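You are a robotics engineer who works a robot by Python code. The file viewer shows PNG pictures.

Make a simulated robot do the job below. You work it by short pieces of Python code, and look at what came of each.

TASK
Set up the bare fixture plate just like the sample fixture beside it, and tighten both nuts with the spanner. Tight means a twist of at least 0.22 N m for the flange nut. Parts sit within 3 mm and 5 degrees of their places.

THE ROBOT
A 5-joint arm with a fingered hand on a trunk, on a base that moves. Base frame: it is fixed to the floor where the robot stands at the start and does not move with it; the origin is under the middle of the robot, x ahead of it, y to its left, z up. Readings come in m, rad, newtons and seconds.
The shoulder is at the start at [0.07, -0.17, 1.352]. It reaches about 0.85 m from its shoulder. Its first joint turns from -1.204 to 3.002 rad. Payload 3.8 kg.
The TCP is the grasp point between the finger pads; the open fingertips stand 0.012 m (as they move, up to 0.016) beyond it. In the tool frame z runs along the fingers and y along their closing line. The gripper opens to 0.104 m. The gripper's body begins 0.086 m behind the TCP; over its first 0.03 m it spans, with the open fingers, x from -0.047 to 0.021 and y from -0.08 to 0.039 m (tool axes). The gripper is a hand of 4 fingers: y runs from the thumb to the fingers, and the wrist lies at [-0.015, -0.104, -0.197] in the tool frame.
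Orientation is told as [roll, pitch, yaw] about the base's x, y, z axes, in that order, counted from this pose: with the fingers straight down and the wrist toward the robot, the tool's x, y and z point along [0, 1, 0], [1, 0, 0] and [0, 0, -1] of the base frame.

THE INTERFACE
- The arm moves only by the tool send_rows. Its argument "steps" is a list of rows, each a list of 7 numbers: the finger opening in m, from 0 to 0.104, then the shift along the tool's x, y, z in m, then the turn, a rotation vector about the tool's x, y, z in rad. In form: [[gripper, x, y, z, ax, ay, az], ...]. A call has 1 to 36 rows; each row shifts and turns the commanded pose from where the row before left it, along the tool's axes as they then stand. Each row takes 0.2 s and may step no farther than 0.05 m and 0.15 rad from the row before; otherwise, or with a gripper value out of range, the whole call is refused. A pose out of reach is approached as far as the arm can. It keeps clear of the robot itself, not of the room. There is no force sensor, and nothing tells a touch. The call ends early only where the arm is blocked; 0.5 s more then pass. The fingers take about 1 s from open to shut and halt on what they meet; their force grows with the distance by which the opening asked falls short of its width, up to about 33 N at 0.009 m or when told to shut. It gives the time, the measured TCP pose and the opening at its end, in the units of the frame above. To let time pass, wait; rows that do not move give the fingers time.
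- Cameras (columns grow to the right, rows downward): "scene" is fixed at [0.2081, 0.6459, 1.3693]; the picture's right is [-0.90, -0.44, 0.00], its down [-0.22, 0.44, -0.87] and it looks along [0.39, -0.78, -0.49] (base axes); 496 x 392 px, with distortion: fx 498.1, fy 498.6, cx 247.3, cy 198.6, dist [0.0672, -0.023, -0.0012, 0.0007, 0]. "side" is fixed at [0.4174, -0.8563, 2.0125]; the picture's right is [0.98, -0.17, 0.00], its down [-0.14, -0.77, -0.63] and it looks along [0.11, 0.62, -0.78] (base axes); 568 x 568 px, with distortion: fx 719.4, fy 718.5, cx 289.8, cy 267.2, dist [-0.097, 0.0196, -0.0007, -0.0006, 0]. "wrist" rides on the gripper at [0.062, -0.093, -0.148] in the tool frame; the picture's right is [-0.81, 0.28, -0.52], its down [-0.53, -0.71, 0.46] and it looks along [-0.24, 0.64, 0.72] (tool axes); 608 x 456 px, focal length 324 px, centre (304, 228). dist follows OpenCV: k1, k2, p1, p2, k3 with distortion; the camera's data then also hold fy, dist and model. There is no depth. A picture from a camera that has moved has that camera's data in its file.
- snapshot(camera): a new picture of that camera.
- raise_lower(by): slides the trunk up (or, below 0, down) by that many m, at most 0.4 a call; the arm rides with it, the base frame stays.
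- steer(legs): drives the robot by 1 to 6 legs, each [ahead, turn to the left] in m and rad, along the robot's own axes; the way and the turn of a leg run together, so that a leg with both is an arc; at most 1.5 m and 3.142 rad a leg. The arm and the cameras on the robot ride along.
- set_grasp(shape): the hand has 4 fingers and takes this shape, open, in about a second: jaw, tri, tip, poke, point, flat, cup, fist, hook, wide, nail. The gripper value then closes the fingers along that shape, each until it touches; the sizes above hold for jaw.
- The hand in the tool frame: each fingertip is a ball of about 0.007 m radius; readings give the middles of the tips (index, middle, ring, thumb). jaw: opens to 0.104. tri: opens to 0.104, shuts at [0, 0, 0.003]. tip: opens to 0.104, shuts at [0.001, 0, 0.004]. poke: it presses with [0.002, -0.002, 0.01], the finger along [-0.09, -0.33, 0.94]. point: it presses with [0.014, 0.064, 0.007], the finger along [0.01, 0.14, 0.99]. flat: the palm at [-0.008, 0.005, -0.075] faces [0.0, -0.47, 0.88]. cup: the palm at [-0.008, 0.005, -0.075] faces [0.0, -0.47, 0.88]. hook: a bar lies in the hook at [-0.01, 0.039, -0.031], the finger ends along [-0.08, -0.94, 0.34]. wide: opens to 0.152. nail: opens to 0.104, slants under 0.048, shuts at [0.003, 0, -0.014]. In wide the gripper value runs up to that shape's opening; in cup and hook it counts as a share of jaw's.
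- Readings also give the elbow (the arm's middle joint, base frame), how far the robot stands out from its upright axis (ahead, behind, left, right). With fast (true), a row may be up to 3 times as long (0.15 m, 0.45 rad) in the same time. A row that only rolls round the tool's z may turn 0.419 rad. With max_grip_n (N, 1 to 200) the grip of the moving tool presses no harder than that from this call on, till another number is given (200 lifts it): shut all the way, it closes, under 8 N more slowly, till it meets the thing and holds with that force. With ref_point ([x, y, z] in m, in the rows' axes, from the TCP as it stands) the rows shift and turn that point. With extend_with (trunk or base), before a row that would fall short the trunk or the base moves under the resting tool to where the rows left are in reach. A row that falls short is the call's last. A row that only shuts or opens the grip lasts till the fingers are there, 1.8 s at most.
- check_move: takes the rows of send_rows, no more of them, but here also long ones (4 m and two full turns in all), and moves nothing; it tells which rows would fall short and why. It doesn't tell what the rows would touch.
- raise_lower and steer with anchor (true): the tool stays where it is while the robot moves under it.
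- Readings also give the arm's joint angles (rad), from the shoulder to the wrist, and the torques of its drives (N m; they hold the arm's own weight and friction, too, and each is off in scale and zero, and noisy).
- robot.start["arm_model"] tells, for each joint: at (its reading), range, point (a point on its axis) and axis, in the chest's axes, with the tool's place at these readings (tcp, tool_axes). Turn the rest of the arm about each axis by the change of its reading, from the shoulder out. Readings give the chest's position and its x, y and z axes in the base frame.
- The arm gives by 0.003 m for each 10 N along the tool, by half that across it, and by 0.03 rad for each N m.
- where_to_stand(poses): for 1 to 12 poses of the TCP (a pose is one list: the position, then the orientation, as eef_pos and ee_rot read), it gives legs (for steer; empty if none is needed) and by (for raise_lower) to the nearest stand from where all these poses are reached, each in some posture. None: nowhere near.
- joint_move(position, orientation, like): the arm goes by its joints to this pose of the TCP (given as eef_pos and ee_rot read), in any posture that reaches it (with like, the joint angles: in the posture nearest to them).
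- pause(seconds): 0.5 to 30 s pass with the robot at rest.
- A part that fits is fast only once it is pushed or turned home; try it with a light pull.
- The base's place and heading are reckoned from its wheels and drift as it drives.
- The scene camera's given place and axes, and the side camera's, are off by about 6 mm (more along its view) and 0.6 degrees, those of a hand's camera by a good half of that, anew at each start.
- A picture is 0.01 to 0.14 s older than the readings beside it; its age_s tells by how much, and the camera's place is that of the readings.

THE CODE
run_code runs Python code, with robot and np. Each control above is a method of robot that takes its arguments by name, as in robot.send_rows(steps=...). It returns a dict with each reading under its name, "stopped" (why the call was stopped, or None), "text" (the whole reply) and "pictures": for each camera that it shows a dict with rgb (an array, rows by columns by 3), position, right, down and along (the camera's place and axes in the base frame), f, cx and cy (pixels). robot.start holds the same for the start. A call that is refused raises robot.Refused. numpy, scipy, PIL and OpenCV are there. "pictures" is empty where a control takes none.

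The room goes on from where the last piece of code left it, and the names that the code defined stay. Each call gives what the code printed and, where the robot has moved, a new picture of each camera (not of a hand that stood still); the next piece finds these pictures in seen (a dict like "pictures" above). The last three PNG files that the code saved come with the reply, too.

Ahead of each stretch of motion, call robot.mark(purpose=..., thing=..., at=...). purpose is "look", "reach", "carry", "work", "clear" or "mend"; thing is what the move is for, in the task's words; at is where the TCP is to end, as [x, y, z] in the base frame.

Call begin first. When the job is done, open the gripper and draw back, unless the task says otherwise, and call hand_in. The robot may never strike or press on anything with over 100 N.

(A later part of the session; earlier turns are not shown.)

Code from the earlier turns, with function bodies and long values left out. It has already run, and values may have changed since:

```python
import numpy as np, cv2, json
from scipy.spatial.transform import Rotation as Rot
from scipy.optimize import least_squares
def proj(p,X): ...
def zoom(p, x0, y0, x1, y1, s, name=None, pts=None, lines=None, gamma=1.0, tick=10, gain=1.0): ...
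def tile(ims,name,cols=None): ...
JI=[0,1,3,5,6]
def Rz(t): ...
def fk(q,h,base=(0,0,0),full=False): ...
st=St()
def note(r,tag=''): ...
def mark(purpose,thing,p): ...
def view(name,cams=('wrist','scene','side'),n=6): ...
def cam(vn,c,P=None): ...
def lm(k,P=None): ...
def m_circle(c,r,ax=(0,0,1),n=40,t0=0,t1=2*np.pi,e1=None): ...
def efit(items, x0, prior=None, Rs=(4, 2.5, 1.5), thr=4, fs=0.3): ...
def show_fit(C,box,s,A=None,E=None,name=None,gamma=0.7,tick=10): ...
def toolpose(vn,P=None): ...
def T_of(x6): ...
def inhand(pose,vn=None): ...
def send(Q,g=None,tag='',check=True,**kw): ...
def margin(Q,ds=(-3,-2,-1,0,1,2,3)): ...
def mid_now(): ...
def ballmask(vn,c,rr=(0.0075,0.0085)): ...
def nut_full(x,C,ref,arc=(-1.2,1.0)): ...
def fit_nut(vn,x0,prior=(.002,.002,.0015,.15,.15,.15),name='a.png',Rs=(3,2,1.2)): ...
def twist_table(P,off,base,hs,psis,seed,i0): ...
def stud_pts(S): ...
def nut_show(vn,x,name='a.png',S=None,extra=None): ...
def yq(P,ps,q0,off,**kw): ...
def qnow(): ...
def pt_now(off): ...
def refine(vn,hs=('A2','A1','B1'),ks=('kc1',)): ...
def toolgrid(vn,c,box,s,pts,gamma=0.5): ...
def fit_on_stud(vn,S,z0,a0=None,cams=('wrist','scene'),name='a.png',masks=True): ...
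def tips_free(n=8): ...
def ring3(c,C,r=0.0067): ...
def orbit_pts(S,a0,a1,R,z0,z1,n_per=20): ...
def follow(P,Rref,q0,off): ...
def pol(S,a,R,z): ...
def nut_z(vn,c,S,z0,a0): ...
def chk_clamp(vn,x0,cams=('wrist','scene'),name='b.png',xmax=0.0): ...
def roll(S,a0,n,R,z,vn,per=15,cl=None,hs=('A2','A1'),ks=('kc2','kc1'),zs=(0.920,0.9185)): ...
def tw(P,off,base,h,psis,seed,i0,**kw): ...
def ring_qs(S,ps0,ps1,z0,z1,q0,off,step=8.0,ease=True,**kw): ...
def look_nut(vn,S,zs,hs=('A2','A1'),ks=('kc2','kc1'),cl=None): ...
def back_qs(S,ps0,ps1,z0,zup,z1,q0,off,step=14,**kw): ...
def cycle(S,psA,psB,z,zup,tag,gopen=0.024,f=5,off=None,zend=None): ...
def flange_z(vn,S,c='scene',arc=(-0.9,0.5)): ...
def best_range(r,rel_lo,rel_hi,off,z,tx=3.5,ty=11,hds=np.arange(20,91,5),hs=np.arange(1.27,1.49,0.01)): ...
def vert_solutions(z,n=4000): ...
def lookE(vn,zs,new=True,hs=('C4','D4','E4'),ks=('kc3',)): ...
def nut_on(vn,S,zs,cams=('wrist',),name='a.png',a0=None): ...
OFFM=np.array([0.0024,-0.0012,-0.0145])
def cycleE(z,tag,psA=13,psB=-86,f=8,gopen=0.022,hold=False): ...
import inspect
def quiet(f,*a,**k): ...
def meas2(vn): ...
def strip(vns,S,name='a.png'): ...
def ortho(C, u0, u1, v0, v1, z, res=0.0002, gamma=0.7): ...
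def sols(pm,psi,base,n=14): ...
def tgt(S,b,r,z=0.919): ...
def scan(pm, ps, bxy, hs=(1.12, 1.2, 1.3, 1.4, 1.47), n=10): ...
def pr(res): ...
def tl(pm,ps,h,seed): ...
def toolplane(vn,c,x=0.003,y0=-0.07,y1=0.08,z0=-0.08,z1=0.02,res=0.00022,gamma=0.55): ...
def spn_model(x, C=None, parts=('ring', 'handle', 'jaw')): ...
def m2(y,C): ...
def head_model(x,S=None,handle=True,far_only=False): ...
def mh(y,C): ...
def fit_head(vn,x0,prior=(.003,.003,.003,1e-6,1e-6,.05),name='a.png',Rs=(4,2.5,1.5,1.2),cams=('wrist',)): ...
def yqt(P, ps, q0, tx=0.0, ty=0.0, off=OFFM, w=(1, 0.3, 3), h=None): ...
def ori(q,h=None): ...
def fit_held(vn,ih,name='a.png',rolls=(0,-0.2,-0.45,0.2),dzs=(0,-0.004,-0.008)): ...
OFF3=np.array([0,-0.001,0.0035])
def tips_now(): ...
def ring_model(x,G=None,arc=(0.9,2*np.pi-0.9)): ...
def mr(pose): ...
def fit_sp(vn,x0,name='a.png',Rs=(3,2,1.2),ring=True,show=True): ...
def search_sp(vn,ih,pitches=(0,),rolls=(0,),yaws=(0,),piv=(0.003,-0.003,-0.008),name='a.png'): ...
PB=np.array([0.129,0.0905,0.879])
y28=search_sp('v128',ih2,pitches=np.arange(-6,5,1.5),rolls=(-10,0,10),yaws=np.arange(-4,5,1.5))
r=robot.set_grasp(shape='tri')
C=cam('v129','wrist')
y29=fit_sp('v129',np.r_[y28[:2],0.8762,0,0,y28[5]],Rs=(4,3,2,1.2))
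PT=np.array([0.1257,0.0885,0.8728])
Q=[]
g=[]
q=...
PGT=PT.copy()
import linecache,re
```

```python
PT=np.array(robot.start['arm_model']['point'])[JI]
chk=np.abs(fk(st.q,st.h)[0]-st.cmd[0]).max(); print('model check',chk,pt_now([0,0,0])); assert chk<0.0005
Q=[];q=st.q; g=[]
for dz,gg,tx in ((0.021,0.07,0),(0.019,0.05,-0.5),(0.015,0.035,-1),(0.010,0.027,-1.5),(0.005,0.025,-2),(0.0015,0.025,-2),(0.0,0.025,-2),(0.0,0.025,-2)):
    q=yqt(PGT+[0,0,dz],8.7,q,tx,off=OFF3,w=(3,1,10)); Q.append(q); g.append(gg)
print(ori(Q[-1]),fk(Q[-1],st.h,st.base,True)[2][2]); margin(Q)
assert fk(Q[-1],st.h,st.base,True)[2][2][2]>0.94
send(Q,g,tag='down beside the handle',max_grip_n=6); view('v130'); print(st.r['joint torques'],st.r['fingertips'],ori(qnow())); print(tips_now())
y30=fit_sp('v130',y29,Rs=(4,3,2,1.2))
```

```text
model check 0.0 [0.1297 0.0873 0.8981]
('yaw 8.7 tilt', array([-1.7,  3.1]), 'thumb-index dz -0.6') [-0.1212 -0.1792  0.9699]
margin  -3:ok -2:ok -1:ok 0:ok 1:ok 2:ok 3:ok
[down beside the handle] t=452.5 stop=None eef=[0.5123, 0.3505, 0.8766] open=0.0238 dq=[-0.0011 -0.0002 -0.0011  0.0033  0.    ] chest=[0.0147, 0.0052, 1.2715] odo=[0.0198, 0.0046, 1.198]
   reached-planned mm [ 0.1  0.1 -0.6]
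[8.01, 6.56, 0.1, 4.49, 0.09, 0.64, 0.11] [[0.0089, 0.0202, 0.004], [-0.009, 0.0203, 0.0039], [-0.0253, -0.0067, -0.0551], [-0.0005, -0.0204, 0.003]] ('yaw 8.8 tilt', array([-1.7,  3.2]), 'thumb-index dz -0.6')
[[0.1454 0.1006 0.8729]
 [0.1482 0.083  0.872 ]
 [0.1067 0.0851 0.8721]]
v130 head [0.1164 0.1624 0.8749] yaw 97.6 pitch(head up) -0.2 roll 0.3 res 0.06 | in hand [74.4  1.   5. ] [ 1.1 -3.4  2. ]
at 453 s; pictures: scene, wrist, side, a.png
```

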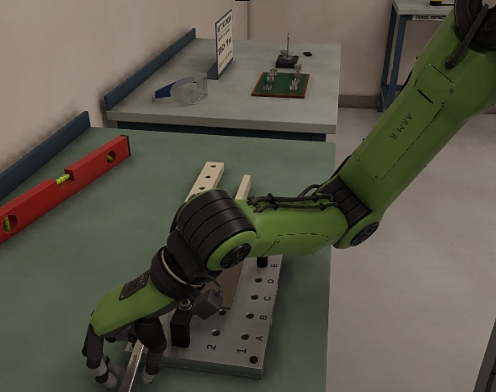

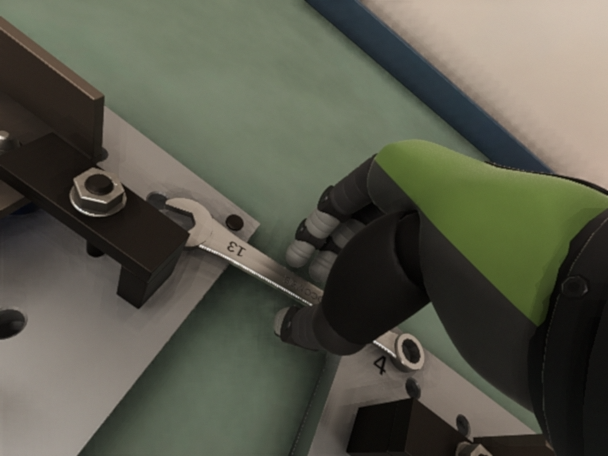

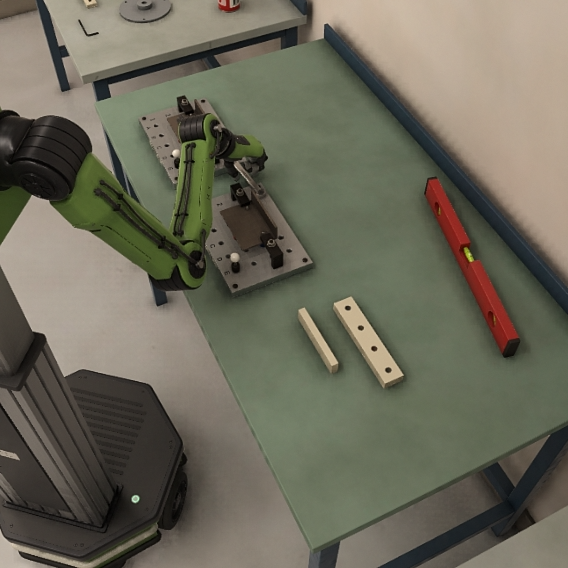

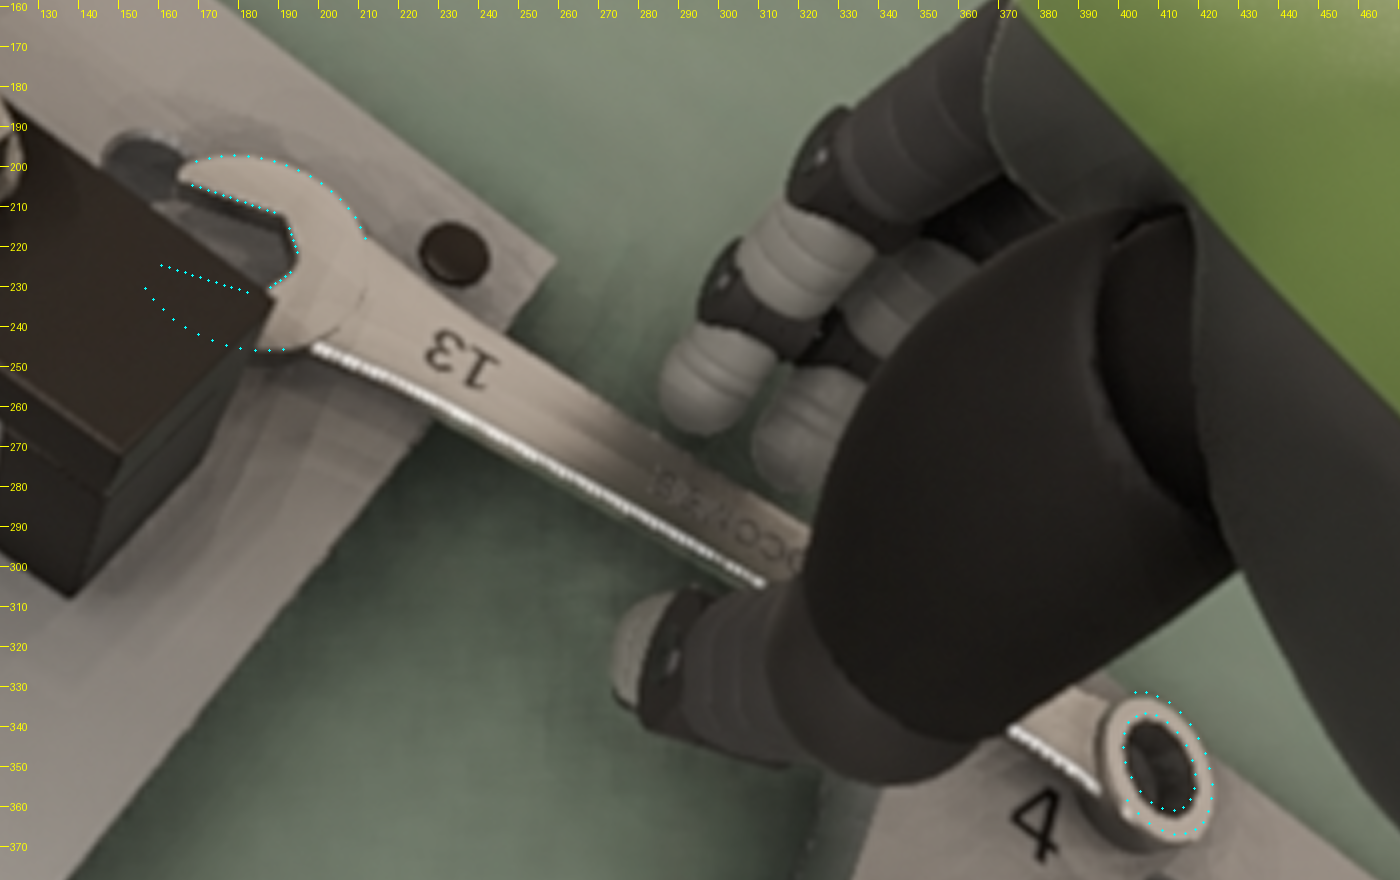

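```python
send([st.q]*4,0,tag='grip the spanner',max_grip_n=8); view('v131',cams=('wrist',)); print(st.r['fingertips']); print(tips_now())
y31=search_sp('v131',inhand(y30,'v130'),pitches=(-1.5,0,1.5),rolls=(-10,0,10),yaws=np.arange(-3,4,1.5),piv=(0,0,0.003),name='b.png'); ih4=inhand(y31,'v131')
assert 0.008<st.r['opening']<0.016
mark('carry','spanner',[0.12,-0.222,0.9235])
Q=[];q=st.q
for dz in (0.003,0.007,0.011,0.014):
    q=yqt(PGT+[0.0004*dz*1000/2,0,dz],8.0,q,-2,off=OFF3,w=(3,1,10)); Q.append(q)
send(Q,0,tag='lift the spanner'); view('v132'); print(st.r['fingertips'],ori(qnow()))
y32=search_sp('v132',ih4,pitches=np.arange(-6,5,1.5),rolls=(-20,-10,0,10,20),yaws=np.arange(-3,4,1.5),piv=(0,0,0.003))
```

```text
[grip the spanner] t=454.2 stop=None eef=[0.5127, 0.3504, 0.8763] open=0.007 dq=[-0.0031  0.0008 -0.0021  0.0053  0.    ] chest=[0.0148, 0.0052, 1.2715] odo=[0.0198, 0.0046, 1.198]
   reached-planned mm [ 0.2 -0.6 -1.4]
[[0.0068, 0.0063, 0.0037], [-0.0088, 0.0071, 0.002], [-0.0252, -0.0065, -0.0628], [0.0, -0.0033, -0.0003]]
[[0.132  0.0957 0.8718]
 [0.1352 0.0803 0.8727]
 [0.1235 0.0873 0.8751]]
v131 head [0.0843 0.1482 0.9261] yaw 80.6 pitch(head up) -2.8 roll 36.3 res 0.15 | in hand [ 68.9 -31.2 -48.4] [16.9 -6.3 34.3]
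Traceback (most recent call last):
  File "code237", line 3, in <module>
    assert 0.008<st.r['opening']<0.016
           ^^^^^^^^^^^^^^^^^^^^^^^^^^^
AssertionError
at 454 s; pictures: scene, wrist, side, b.png
```

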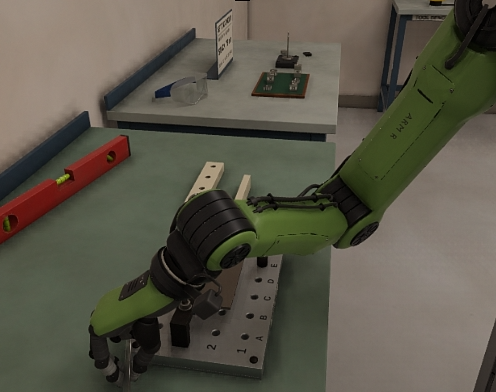

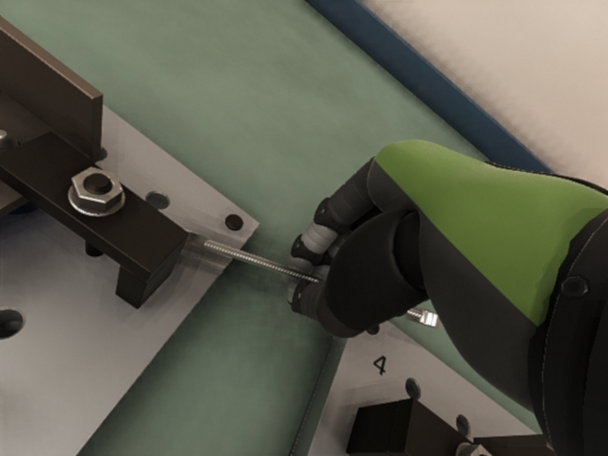

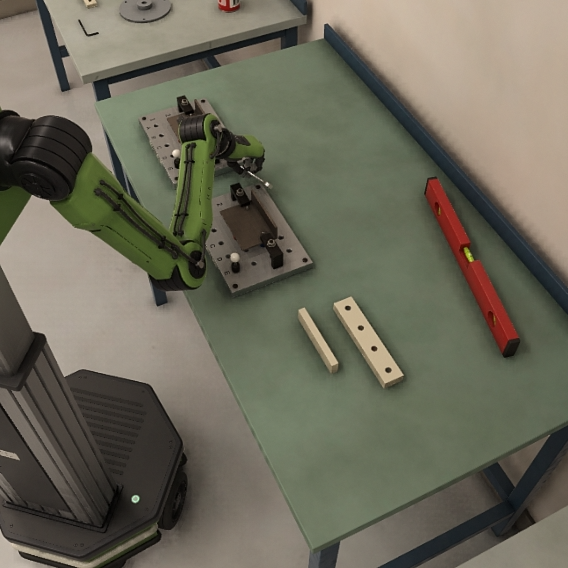

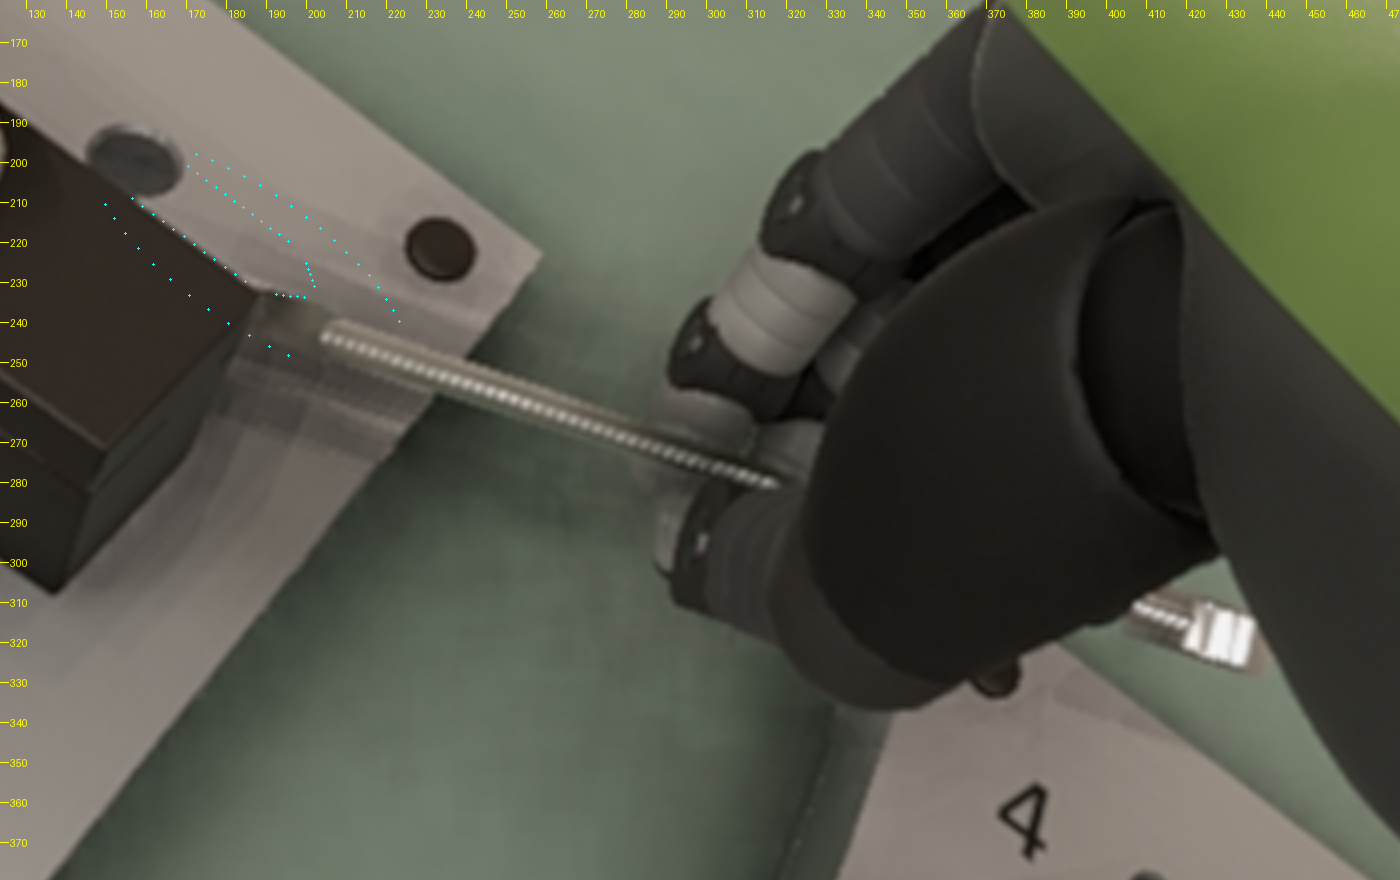

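```python
view('v131')
tile([zoom(cam('v130','scene'),80,300,200,392,6,gamma=.6),zoom(cam('v131','scene'),80,300,200,392,6,gamma=.6)],'a.png')
tile([zoom(cam('v130','side'),215,125,290,205,9,gamma=.6),zoom(cam('v131','side'),215,125,290,205,9,gamma=.6)],'b.png')
zoom(cam('v131','wrist'),150,200,460,350,4.5,'c.png',gamma=.5,tick=20)
```

```text
at 454 s; pictures: a.png, b.png, c.png
```

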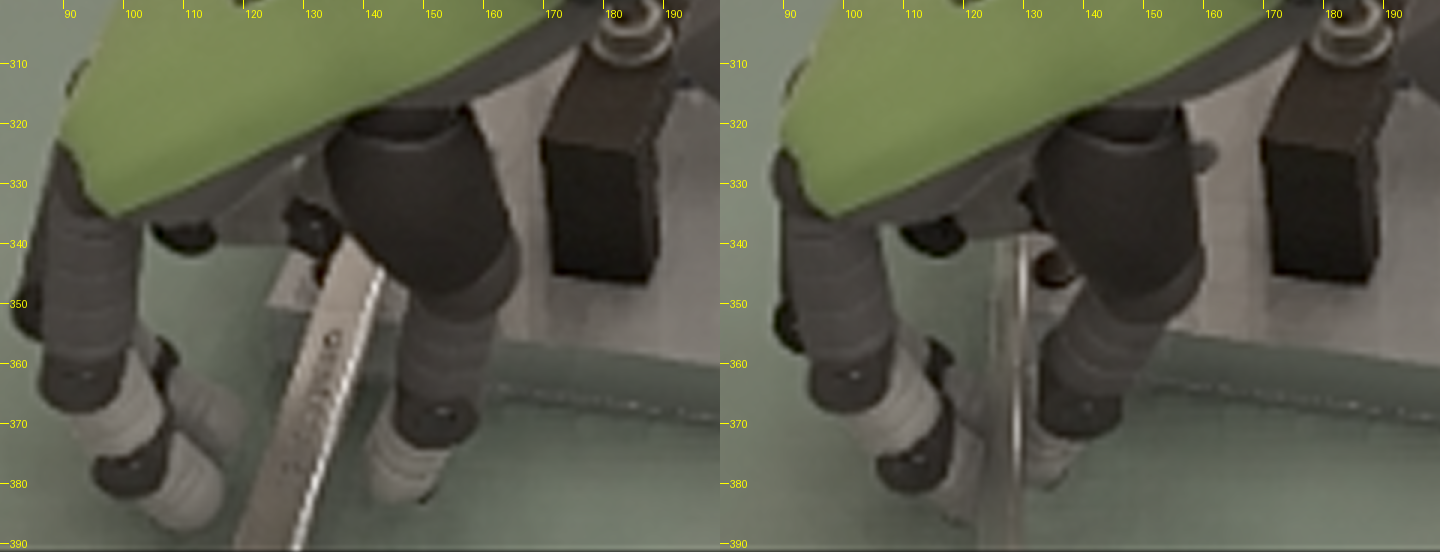

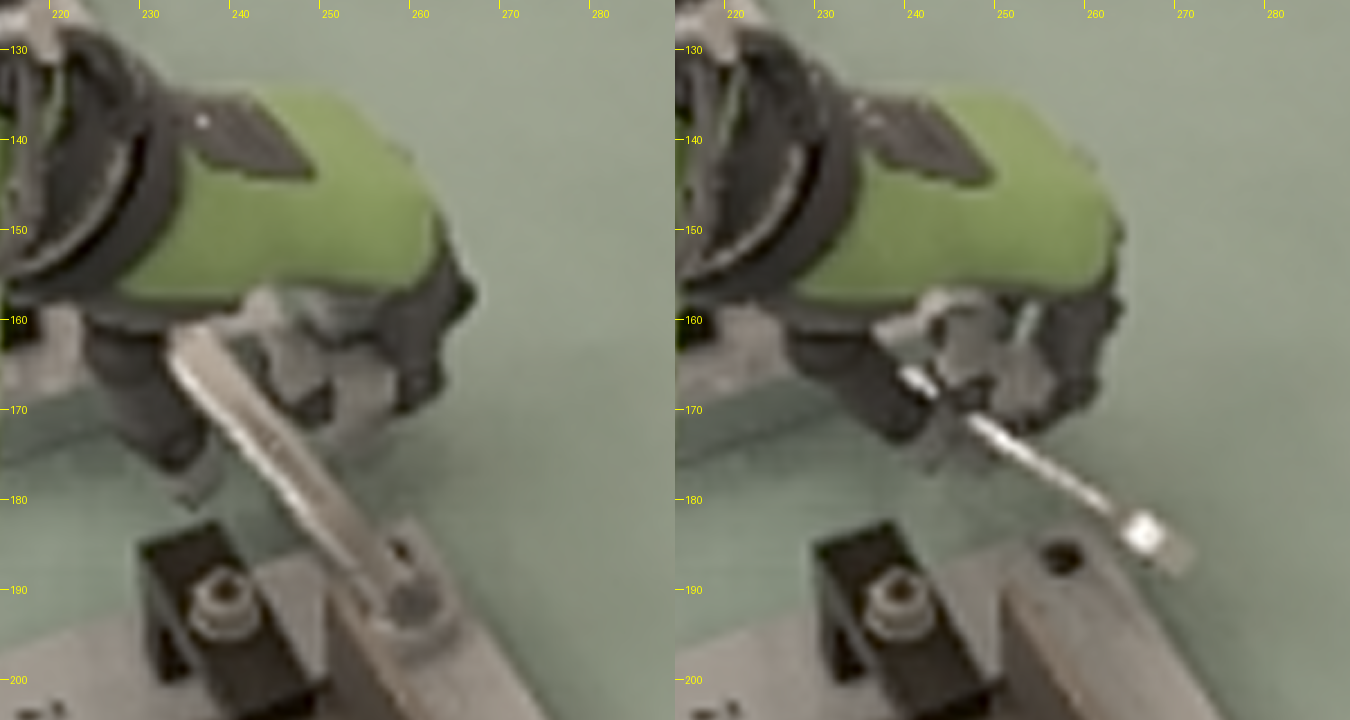

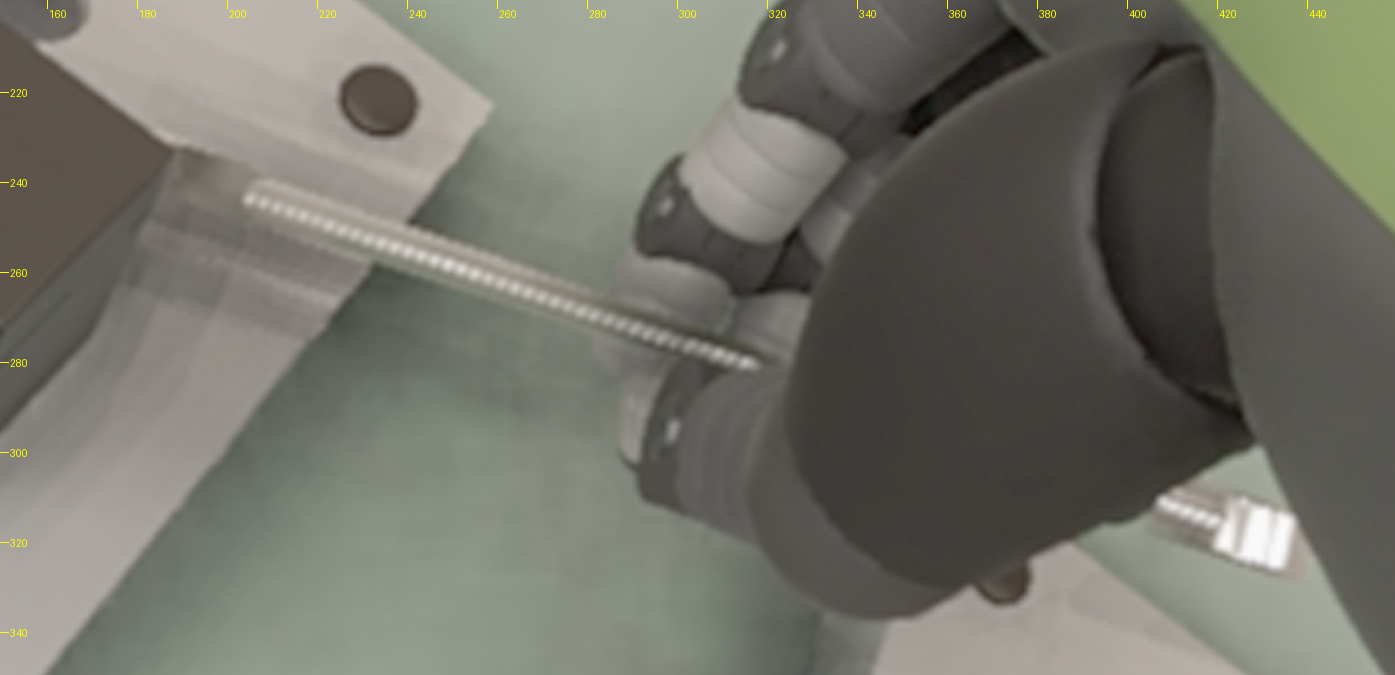

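```python
def sp_wire(x):
    t,R=T_of(x) if len(x)==6 else x; P=[]
    for z in (0,-0.0055):
        th=np.radians(np.linspace(60,330,28)); P+=list(np.c_[-0.0016+0.0149*np.cos(th),0.0149*np.sin(th),np.full(28,z)])
    for z in (0.0015,-0.007):
        th=np.linspace(0,2*np.pi,24); P+=list(np.c_[-0.1515+0.0105*np.cos(th),0.0105*np.sin(th),np.full(24,z)])
    xs=np.linspace(-0.016,-0.14,30); w=np.interp(-xs,[0.016,0.028,0.05,0.085,0.125,0.14],[0.01,0.0078,0.007,0.0063,0.0068,0.0075])
    for s in (1,-1): P+=list(np.c_[xs,s*w,np.full(30,-0.00275)])
    return t+np.array(P)@R.T
def TR(y): return y[:3],Rz(y[3])@Rot.from_euler('y',-y[4]).as_matrix()@Rot.from_euler('x',y[5]).as_matrix()
Cw,Cs,Cd=[cam('v131',c) for c in ('wrist','scene','side')]
def dline(C,A,B,uv):
    a,b=proj(C,np.array([A,B])); d=(b-a)/np.linalg.norm(b-a); return (np.array(uv)-a)@np.array([d[1],-d[0]])
def f(y):
    t,R=TR(y); W=lambda *p:t+R@np.array(p)
    r=[*(proj(Cw,W(-0.1515,0.004,-0.00275))[0]-[429,319])*0.7,*(proj(Cd,W(-0.1515,0,-0.00275))[0]-[268.3,185])]
    r+=list(proj(Cw,W(-0.0135,0.010,-0.00275))[0]-[204,243.5]); A,B=W(-0.04,0.0072,-0.00275),W(-0.085,0.0063,-0.00275)
    r+=[dline(Cw,A,B,(315,279.5)),dline(Cw,A,B,(260,261.5)),dline(Cs,A,B,(129.3,375))*0.7,dline(Cd,A,B,(255,175.8))]
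    r+=[(R[:,2]@(Cw['position']-t)/np.linalg.norm(Cw['position']-t))*20]
    return np.array(r)
so=least_squares(f,[0.11,0.16,0.885,np.radians(106),0,np.radians(58)],x_scale=[1e-3]*3+[.02]*3); y=so.x; print(y[:3],np.degrees(y[3:]),so.fun.round(1))
W=sp_wire(TR(y)); print('head low',W[:56,2].min(),W[:56][W[:56,2].argmin()],'head umin',W[:56,0].min(),'ring',W[56:104].mean(0),W[56:104,2].min()); YE=y
tile([show_fit(Cw,(150,200,460,350),4,W,gamma=.6,tick=20),show_fit(Cs,(80,300,200,392),6,W,gamma=.6),show_fit(Cd,(215,125,290,205),8,W,gamma=.6)],'a.png',cols=1)
```

```text
[0.1052 0.1578 0.8844] [109.9279  -2.2937  57.1447] [ 0.3 -0.5  0.2  0.3  0.  -0.4  0.5  0.2  0.1  0.3  0.1]
head low 0.8690247182974202 [0.1093 0.1568 0.869 ] head umin 0.09222048949978487 ring [0.1545 0.015  0.889 ] 0.8779532479634227
at 454 s; pictures: a.png
```

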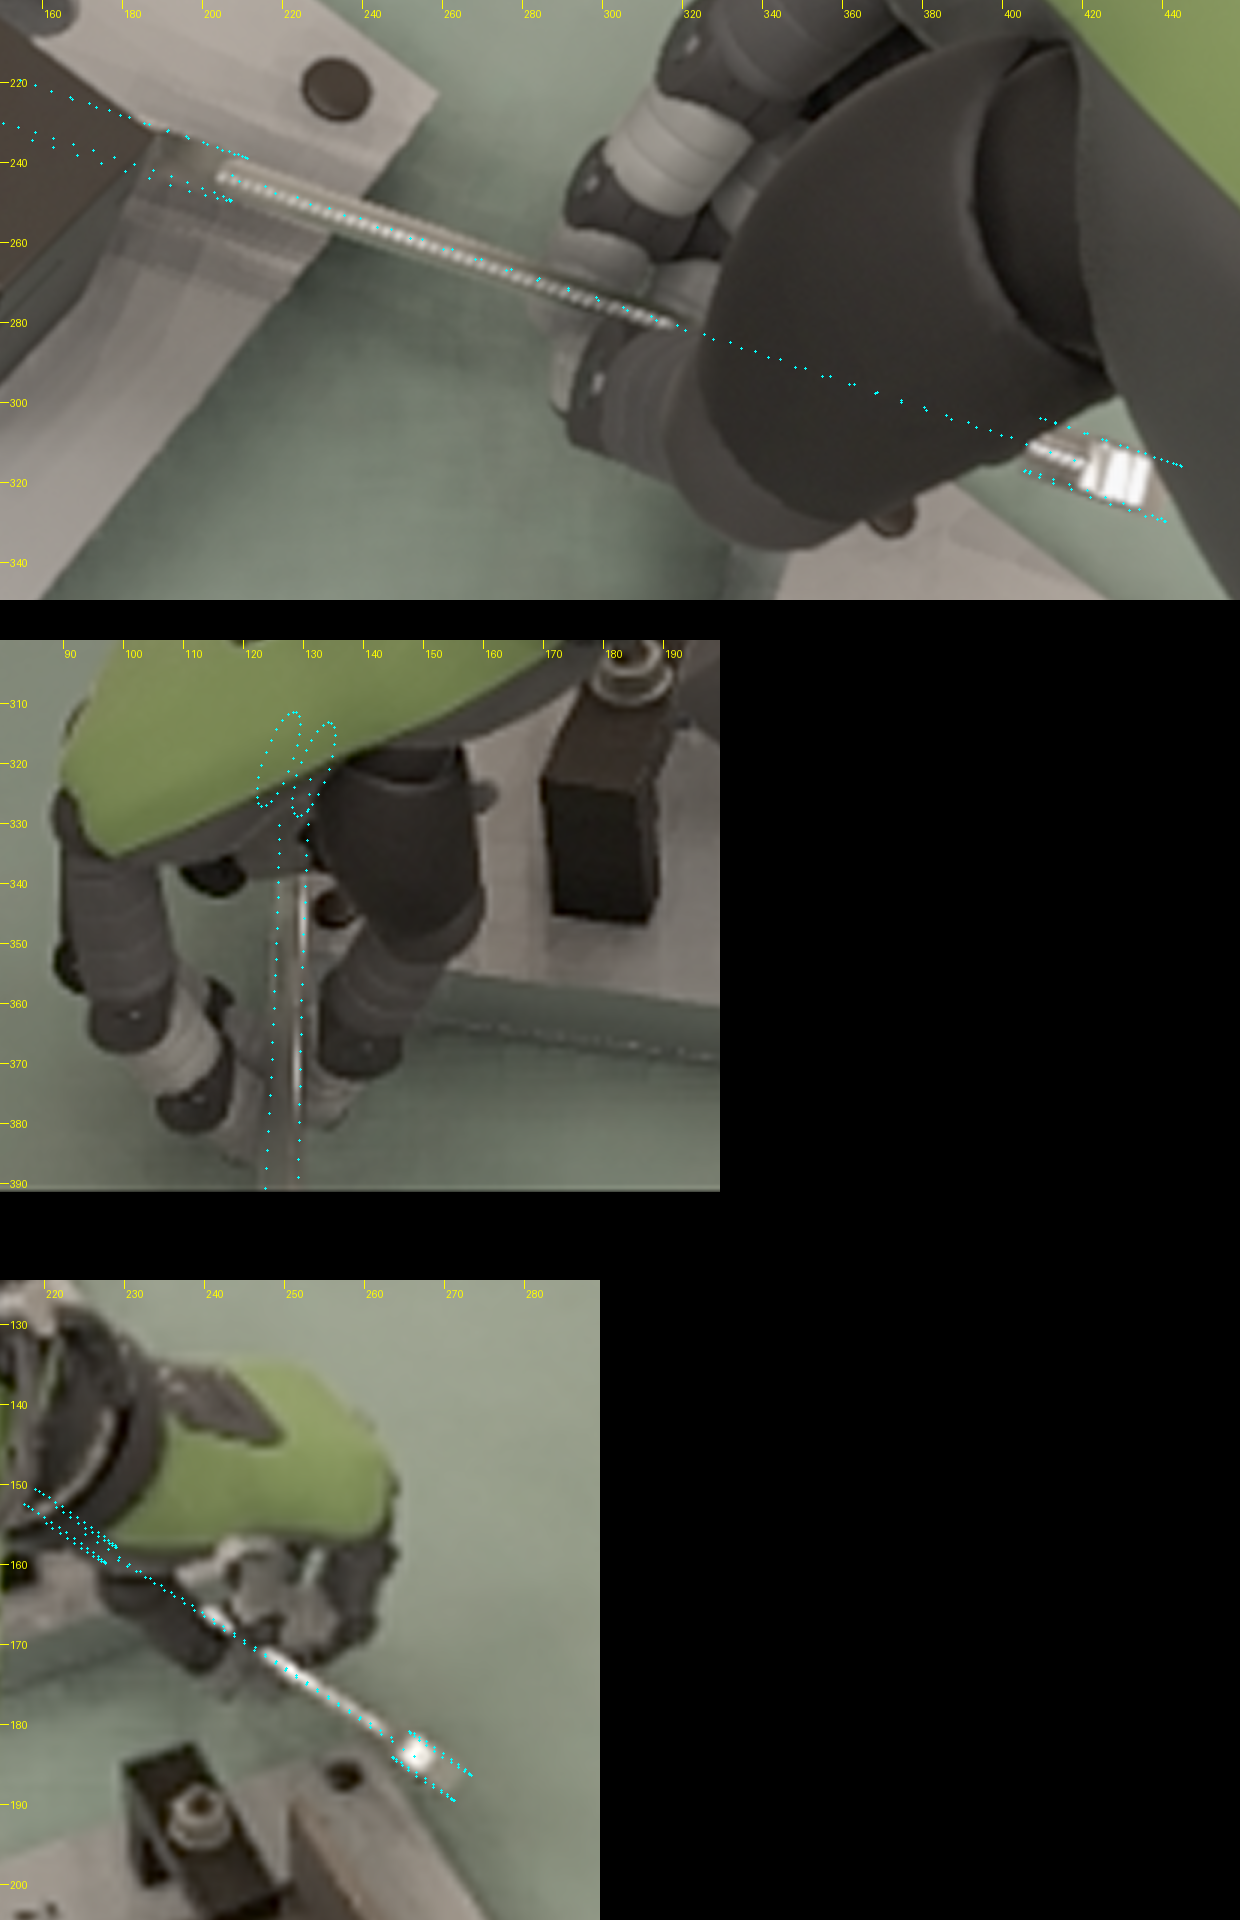

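```python
mark('mend','spanner',[0.131,0.0885,0.877])
d=np.abs(np.asarray(cam('v130','wrist')['rgb'],float)-np.asarray(cam('v131','wrist')['rgb'],float)); 
Q=[];q=st.q
for s in (0.12,0.3,0.5,0.7,0.88,1):
    q=yqt(PGT+[0.006*s,0,0.001*min(1,2*s)],8.7-13*s,q,-1.7+3*s,off=OFF3,w=(1,1,10)); Q.append(q)
print(ori(Q[-1]),fk(Q[-1],st.h,st.base,True)[2][2]); margin(Q)
send(Q,0,tag='turn it back'); view('v132'); print(st.r['fingertips'])
tile([zoom(cam('v132','wrist'),130,170,470,390,4,gamma=.6,tick=20),zoom(cam('v132','scene'),80,300,200,392,6,gamma=.6),zoom(cam('v132','side'),215,125,290,205,8,gamma=.6)],'a.png',cols=1)
```

```text
('yaw -4.1 tilt', array([5.6, 3.5]), 'thumb-index dz 1.9') [-0.1051 -0.1495  0.9764]
margin  -3:ok -2:ok -1:ok 0:ok 1:ok 2:ok 3:ok
[turn it back] t=455.9 stop=None eef=[0.5205, 0.3513, 0.8765] open=0.0032 dq=[-0.0046  0.0017 -0.0012  0.0061 -0.0002] chest=[0.0149, 0.0053, 1.2715] odo=[0.0198, 0.0046, 1.198]
   reached-planned mm [ 0.3 -1.2 -1.7]
[[0.008, 0.0069, 0.0033], [-0.009, 0.0042, 0.0021], [-0.0252, -0.0076, -0.0618], [0.0013, -0.003, 0.0009]]
at 456 s; pictures: scene, wrist, side
```

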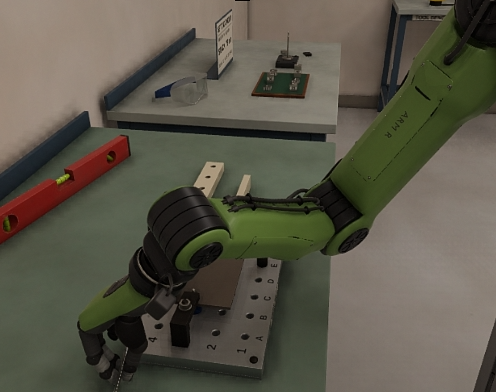

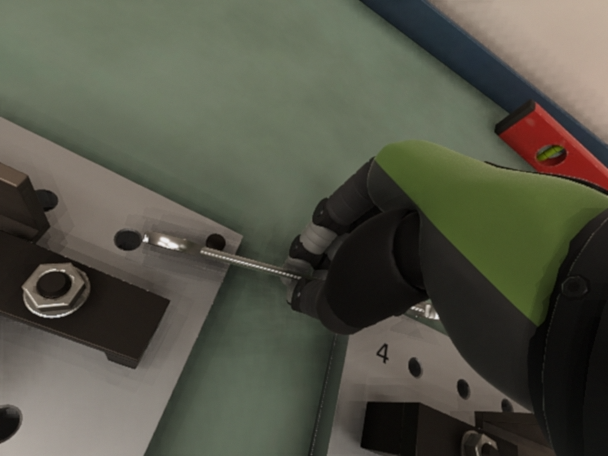

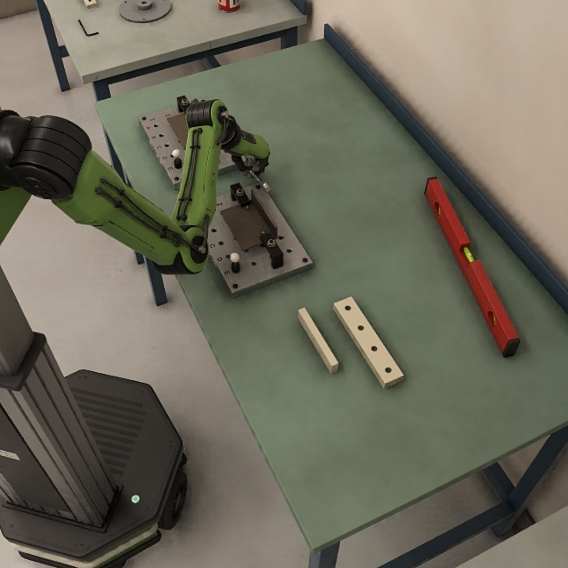

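```python
Cw,Cs,Cd=[cam('v132',c) for c in ('wrist','scene','side')]
p0,R0_=toolpose('v131'); t,Rb=TR(YE); p1,R1_=toolpose('v132'); t2=p1+R1_@R0_.T@(t-p0); Rb2=R1_@R0_.T@Rb
W=sp_wire((t2,Rb2)); print(t2,Rot.from_matrix(Rb2).as_euler('ZYX',degrees=True),W[:56,2].min(),W[56:104].mean(0))
tile([show_fit(Cw,(130,190,470,360),4,W,gamma=.6,tick=20),show_fit(Cs,(80,300,200,392),6,W,gamma=.6),show_fit(Cd,(215,125,290,205),8,W,gamma=.6)],'a.png',cols=1)
```

```text
[0.1292 0.1598 0.8867] [97.2308  0.5504 64.1073] 0.8709439433200185 [0.1457 0.0096 0.887 ]
at 456 s; pictures: none, as the robot has not moved
```

```python
show_fit(Cw,(130,190,470,360),4,W,gamma=.6,tick=20,name='a.png'); tile([show_fit(Cs,(80,300,200,392),6,W,gamma=.6),show_fit(Cd,(215,125,290,205),8,W,gamma=.6)],'b.png')
```

```text
at 456 s; pictures: a.png, b.png
```

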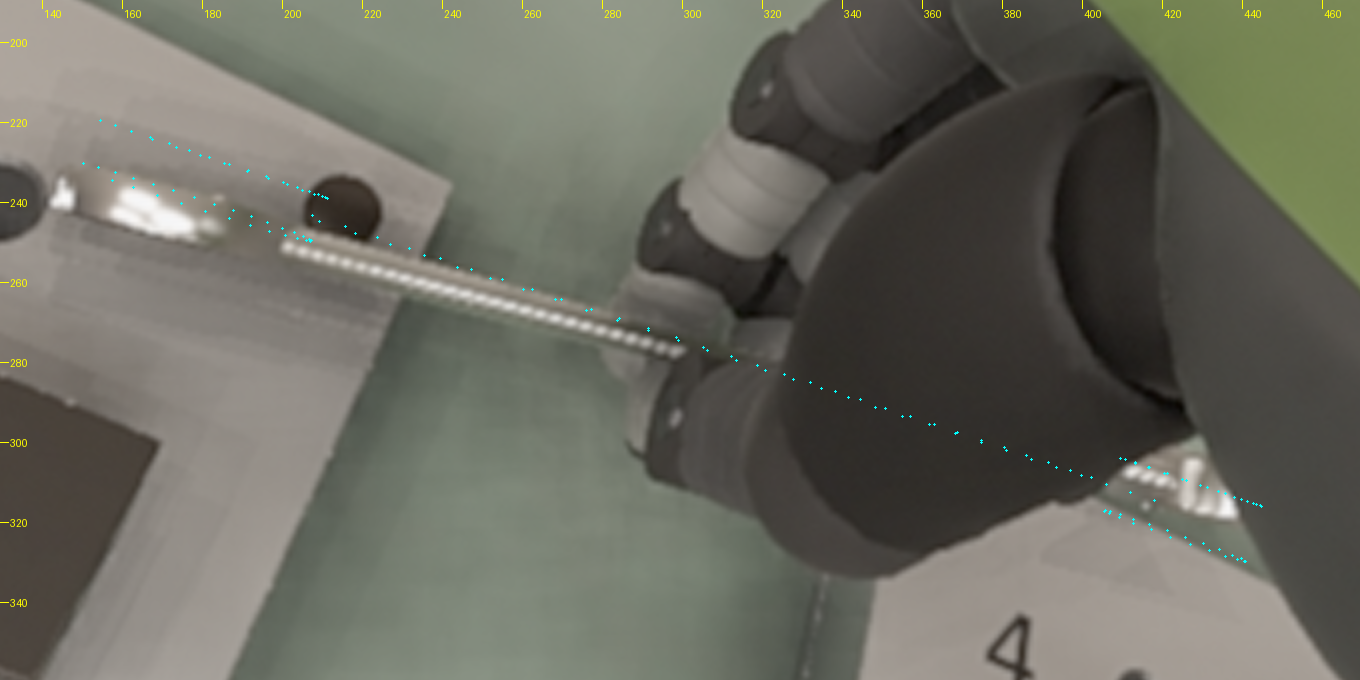

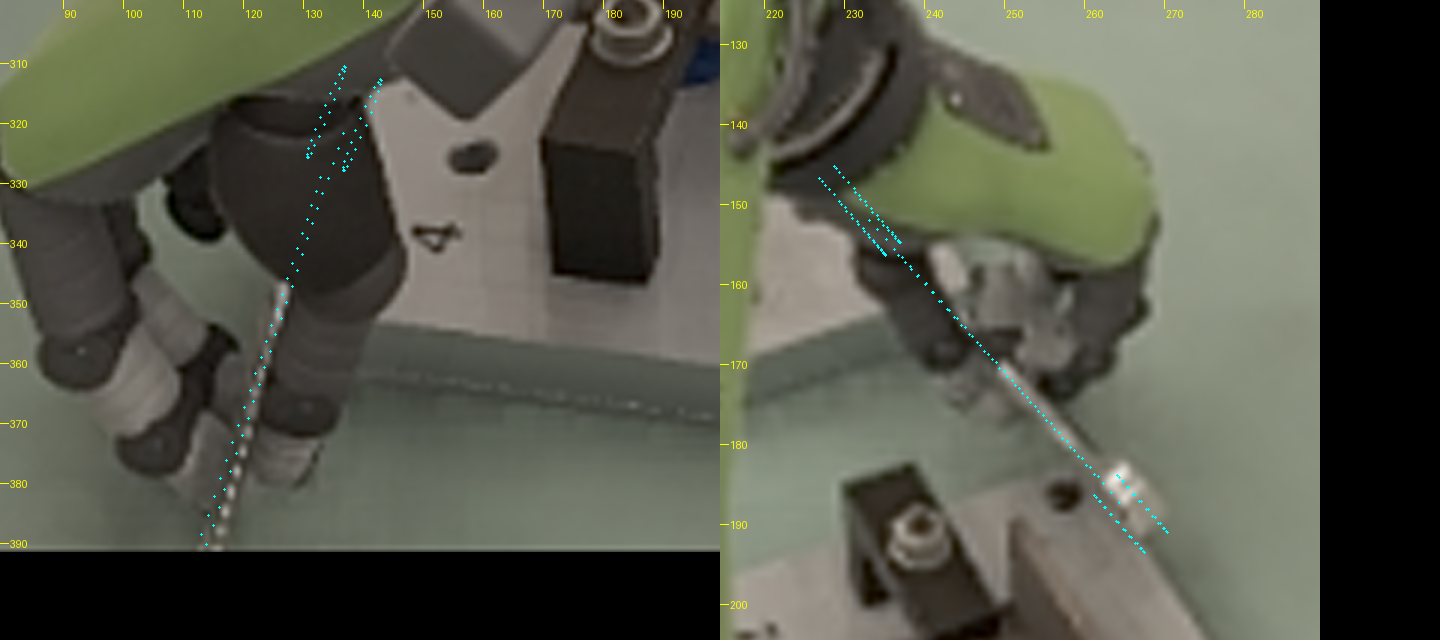

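```python
Q=[];q=st.q; g=[]
for du,dz,ps,gg in ((0.0045,0.001,-5.5,0),(0.0025,0.001,-7,0),(0.001,0,-8,0),(0.0005,-0.002,-8,0),(0.0005,-0.004,-7.5,0.005),(0.0005,-0.004,-6.5,0.010),(0.0005,-0.004,-5.5,0.016),(0.0005,-0.004,-4.5,0.022),(0.0005,-0.004,-3.5,0.03),(0.0,-0.004,-2.5,0.038),(0.0,-0.004,-2.5,0.038)):
    q=yqt(PGT+[du,0,dz],ps,q,2,off=OFF3,w=(1,1,10)); Q.append(q); g.append(gg)
print(ori(Q[3]),ori(Q[-1])); margin(Q)
send(Q,g,tag='lay it flat',max_grip_n=4); view('v133'); print(st.r['fingertips']); print(tips_now())
zoom(cam('v133','wrist'),110,170,470,400,3.8,'a.png',gamma=.6,tick=20)
```

```text
('yaw -7.8 tilt', array([7.4, 4. ]), 'thumb-index dz 2.6') ('yaw -2.4 tilt', array([5.7, 3.1]), 'thumb-index dz 2.0')
margin  -3:ok -2:ok -1:ok 0:ok 1:ok 2:ok 3:ok
[lay it flat] t=458.3 stop=None eef=[0.5134, 0.349, 0.8714] open=0.0363 dq=[-0.0047  0.0003  0.0002  0.0077  0.0037] chest=[0.0147, 0.005, 1.2715] odo=[0.0198, 0.0046, 1.198]
   reached-planned mm [-0.1 -0.1 -1.3]
[[0.009, 0.0249, 0.0032], [-0.0094, 0.0262, 0.0042], [-0.0252, -0.0078, -0.0551], [0.0, -0.027, 0.004]]
[[0.1518 0.0963 0.8658]
 [0.1522 0.0779 0.8636]
 [0.0997 0.0895 0.8695]]
at 458 s; pictures: scene, wrist, side, a.png
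```

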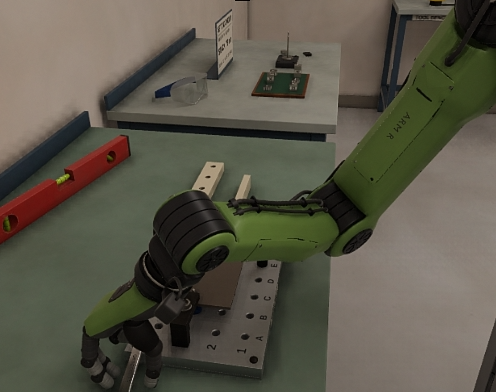

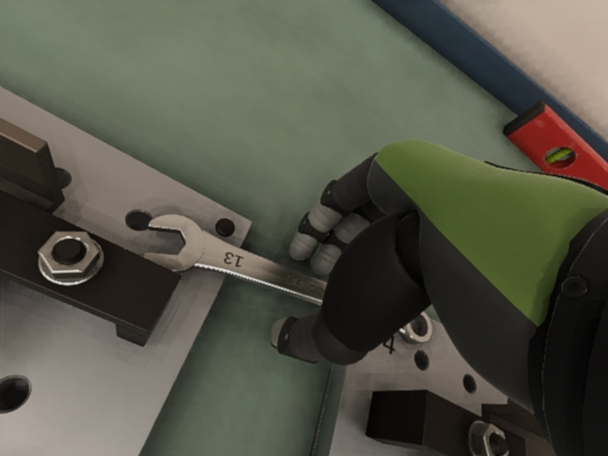

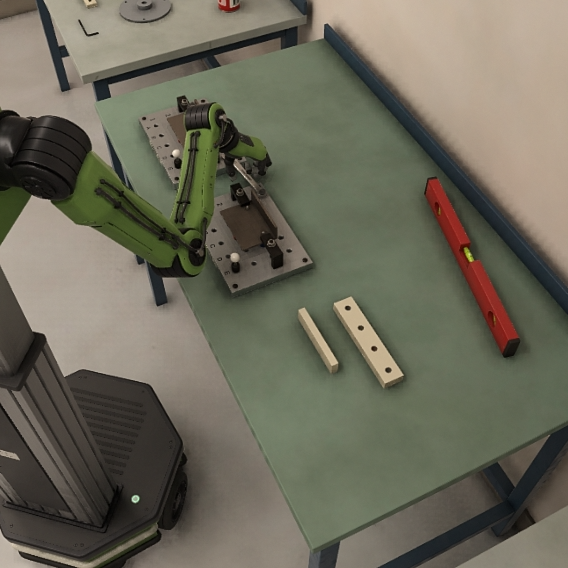

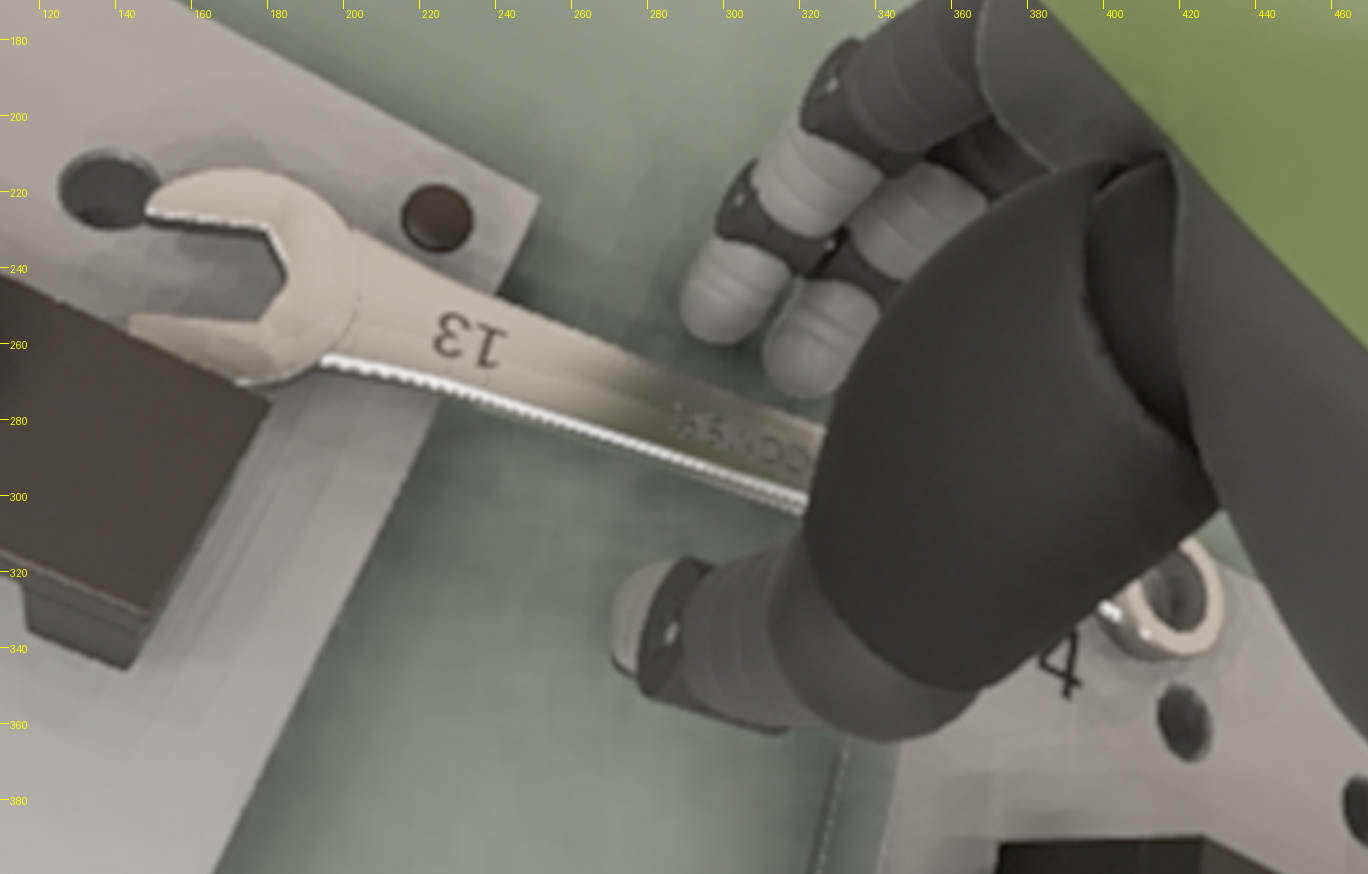

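```python
y33=fit_sp('v133',np.r_[0.113,0.161,0.875,0,0,np.radians(99)],Rs=(6,4,3,2,1.2),name='b.png')
assert fit_sp.res<0.15
yw=y33[5]; PN=np.r_[y33[:2]-0.066*np.array([np.cos(yw),np.sin(yw)])+[0.0008,0],0.8793]; PSN=np.degrees(yw)-90-2; print(PN,PSN)
mark('reach','spanner',PN-[0,0,0.0145])
Q=[];q=st.q; p0=pt_now(OFF3)
for s,dz in ((0.1,0.004),(0.35,0.014),(0.7,0.024),(1,0.029)):
    q=yqt(np.r_[p0[:2]+(PN[:2]-p0[:2])*s,p0[2]+dz],-2.5+(PSN+2.5)*s,q,0,off=OFF3,w=(1,1,10)); Q.append(q)
send(Q,0.04,tag='rise',max_grip_n=4)
r=robot.set_grasp(shape='nail'); note(r,'nail'); st.g=0.104; view('v134')
y34=fit_sp('v134',y33,Rs=(4,3,2,1.2)); print(pt_now(OFFM))
```

```text
v133 head [0.1155 0.1611 0.8756] yaw 98.2 pitch(head up) -0.6 roll 0.7 res 0.09 | in hand [ 72.5 -14.9   0.9] [-10.4  -4.9  -4.1]
[0.1257 0.0958 0.8793] 6.21973840561202
[rise] t=459.6 stop=None eef=[0.5108, 0.3561, 0.899] open=0.0394 dq=[-0.0014  0.0024 -0.0021  0.0013  0.0023] chest=[0.0147, 0.0052, 1.2715] odo=[0.0198, 0.0046, 1.198]
   reached-planned mm [ 0.8 -1.2 -0.7]
[nail] t=460.5 stop=None eef=[0.5107, 0.3552, 0.8987] open=0.0986 dq=[-0.0014  0.0004 -0.0001 -0.0007  0.0023] chest=[0.0147, 0.0052, 1.2715] odo=[0.0198, 0.0046, 1.198]
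v134 head [0.1154 0.1614 0.8749] yaw 97.7 pitch(head up) -1.3 roll -0.3 res 0.07 | in hand [66.3 -3.4 26.6] [-1.6 -3.1 -1.9]
[0.1256 0.0971 0.9139]
at 460 s; pictures: scene, wrist, side, b.png, a.png
```

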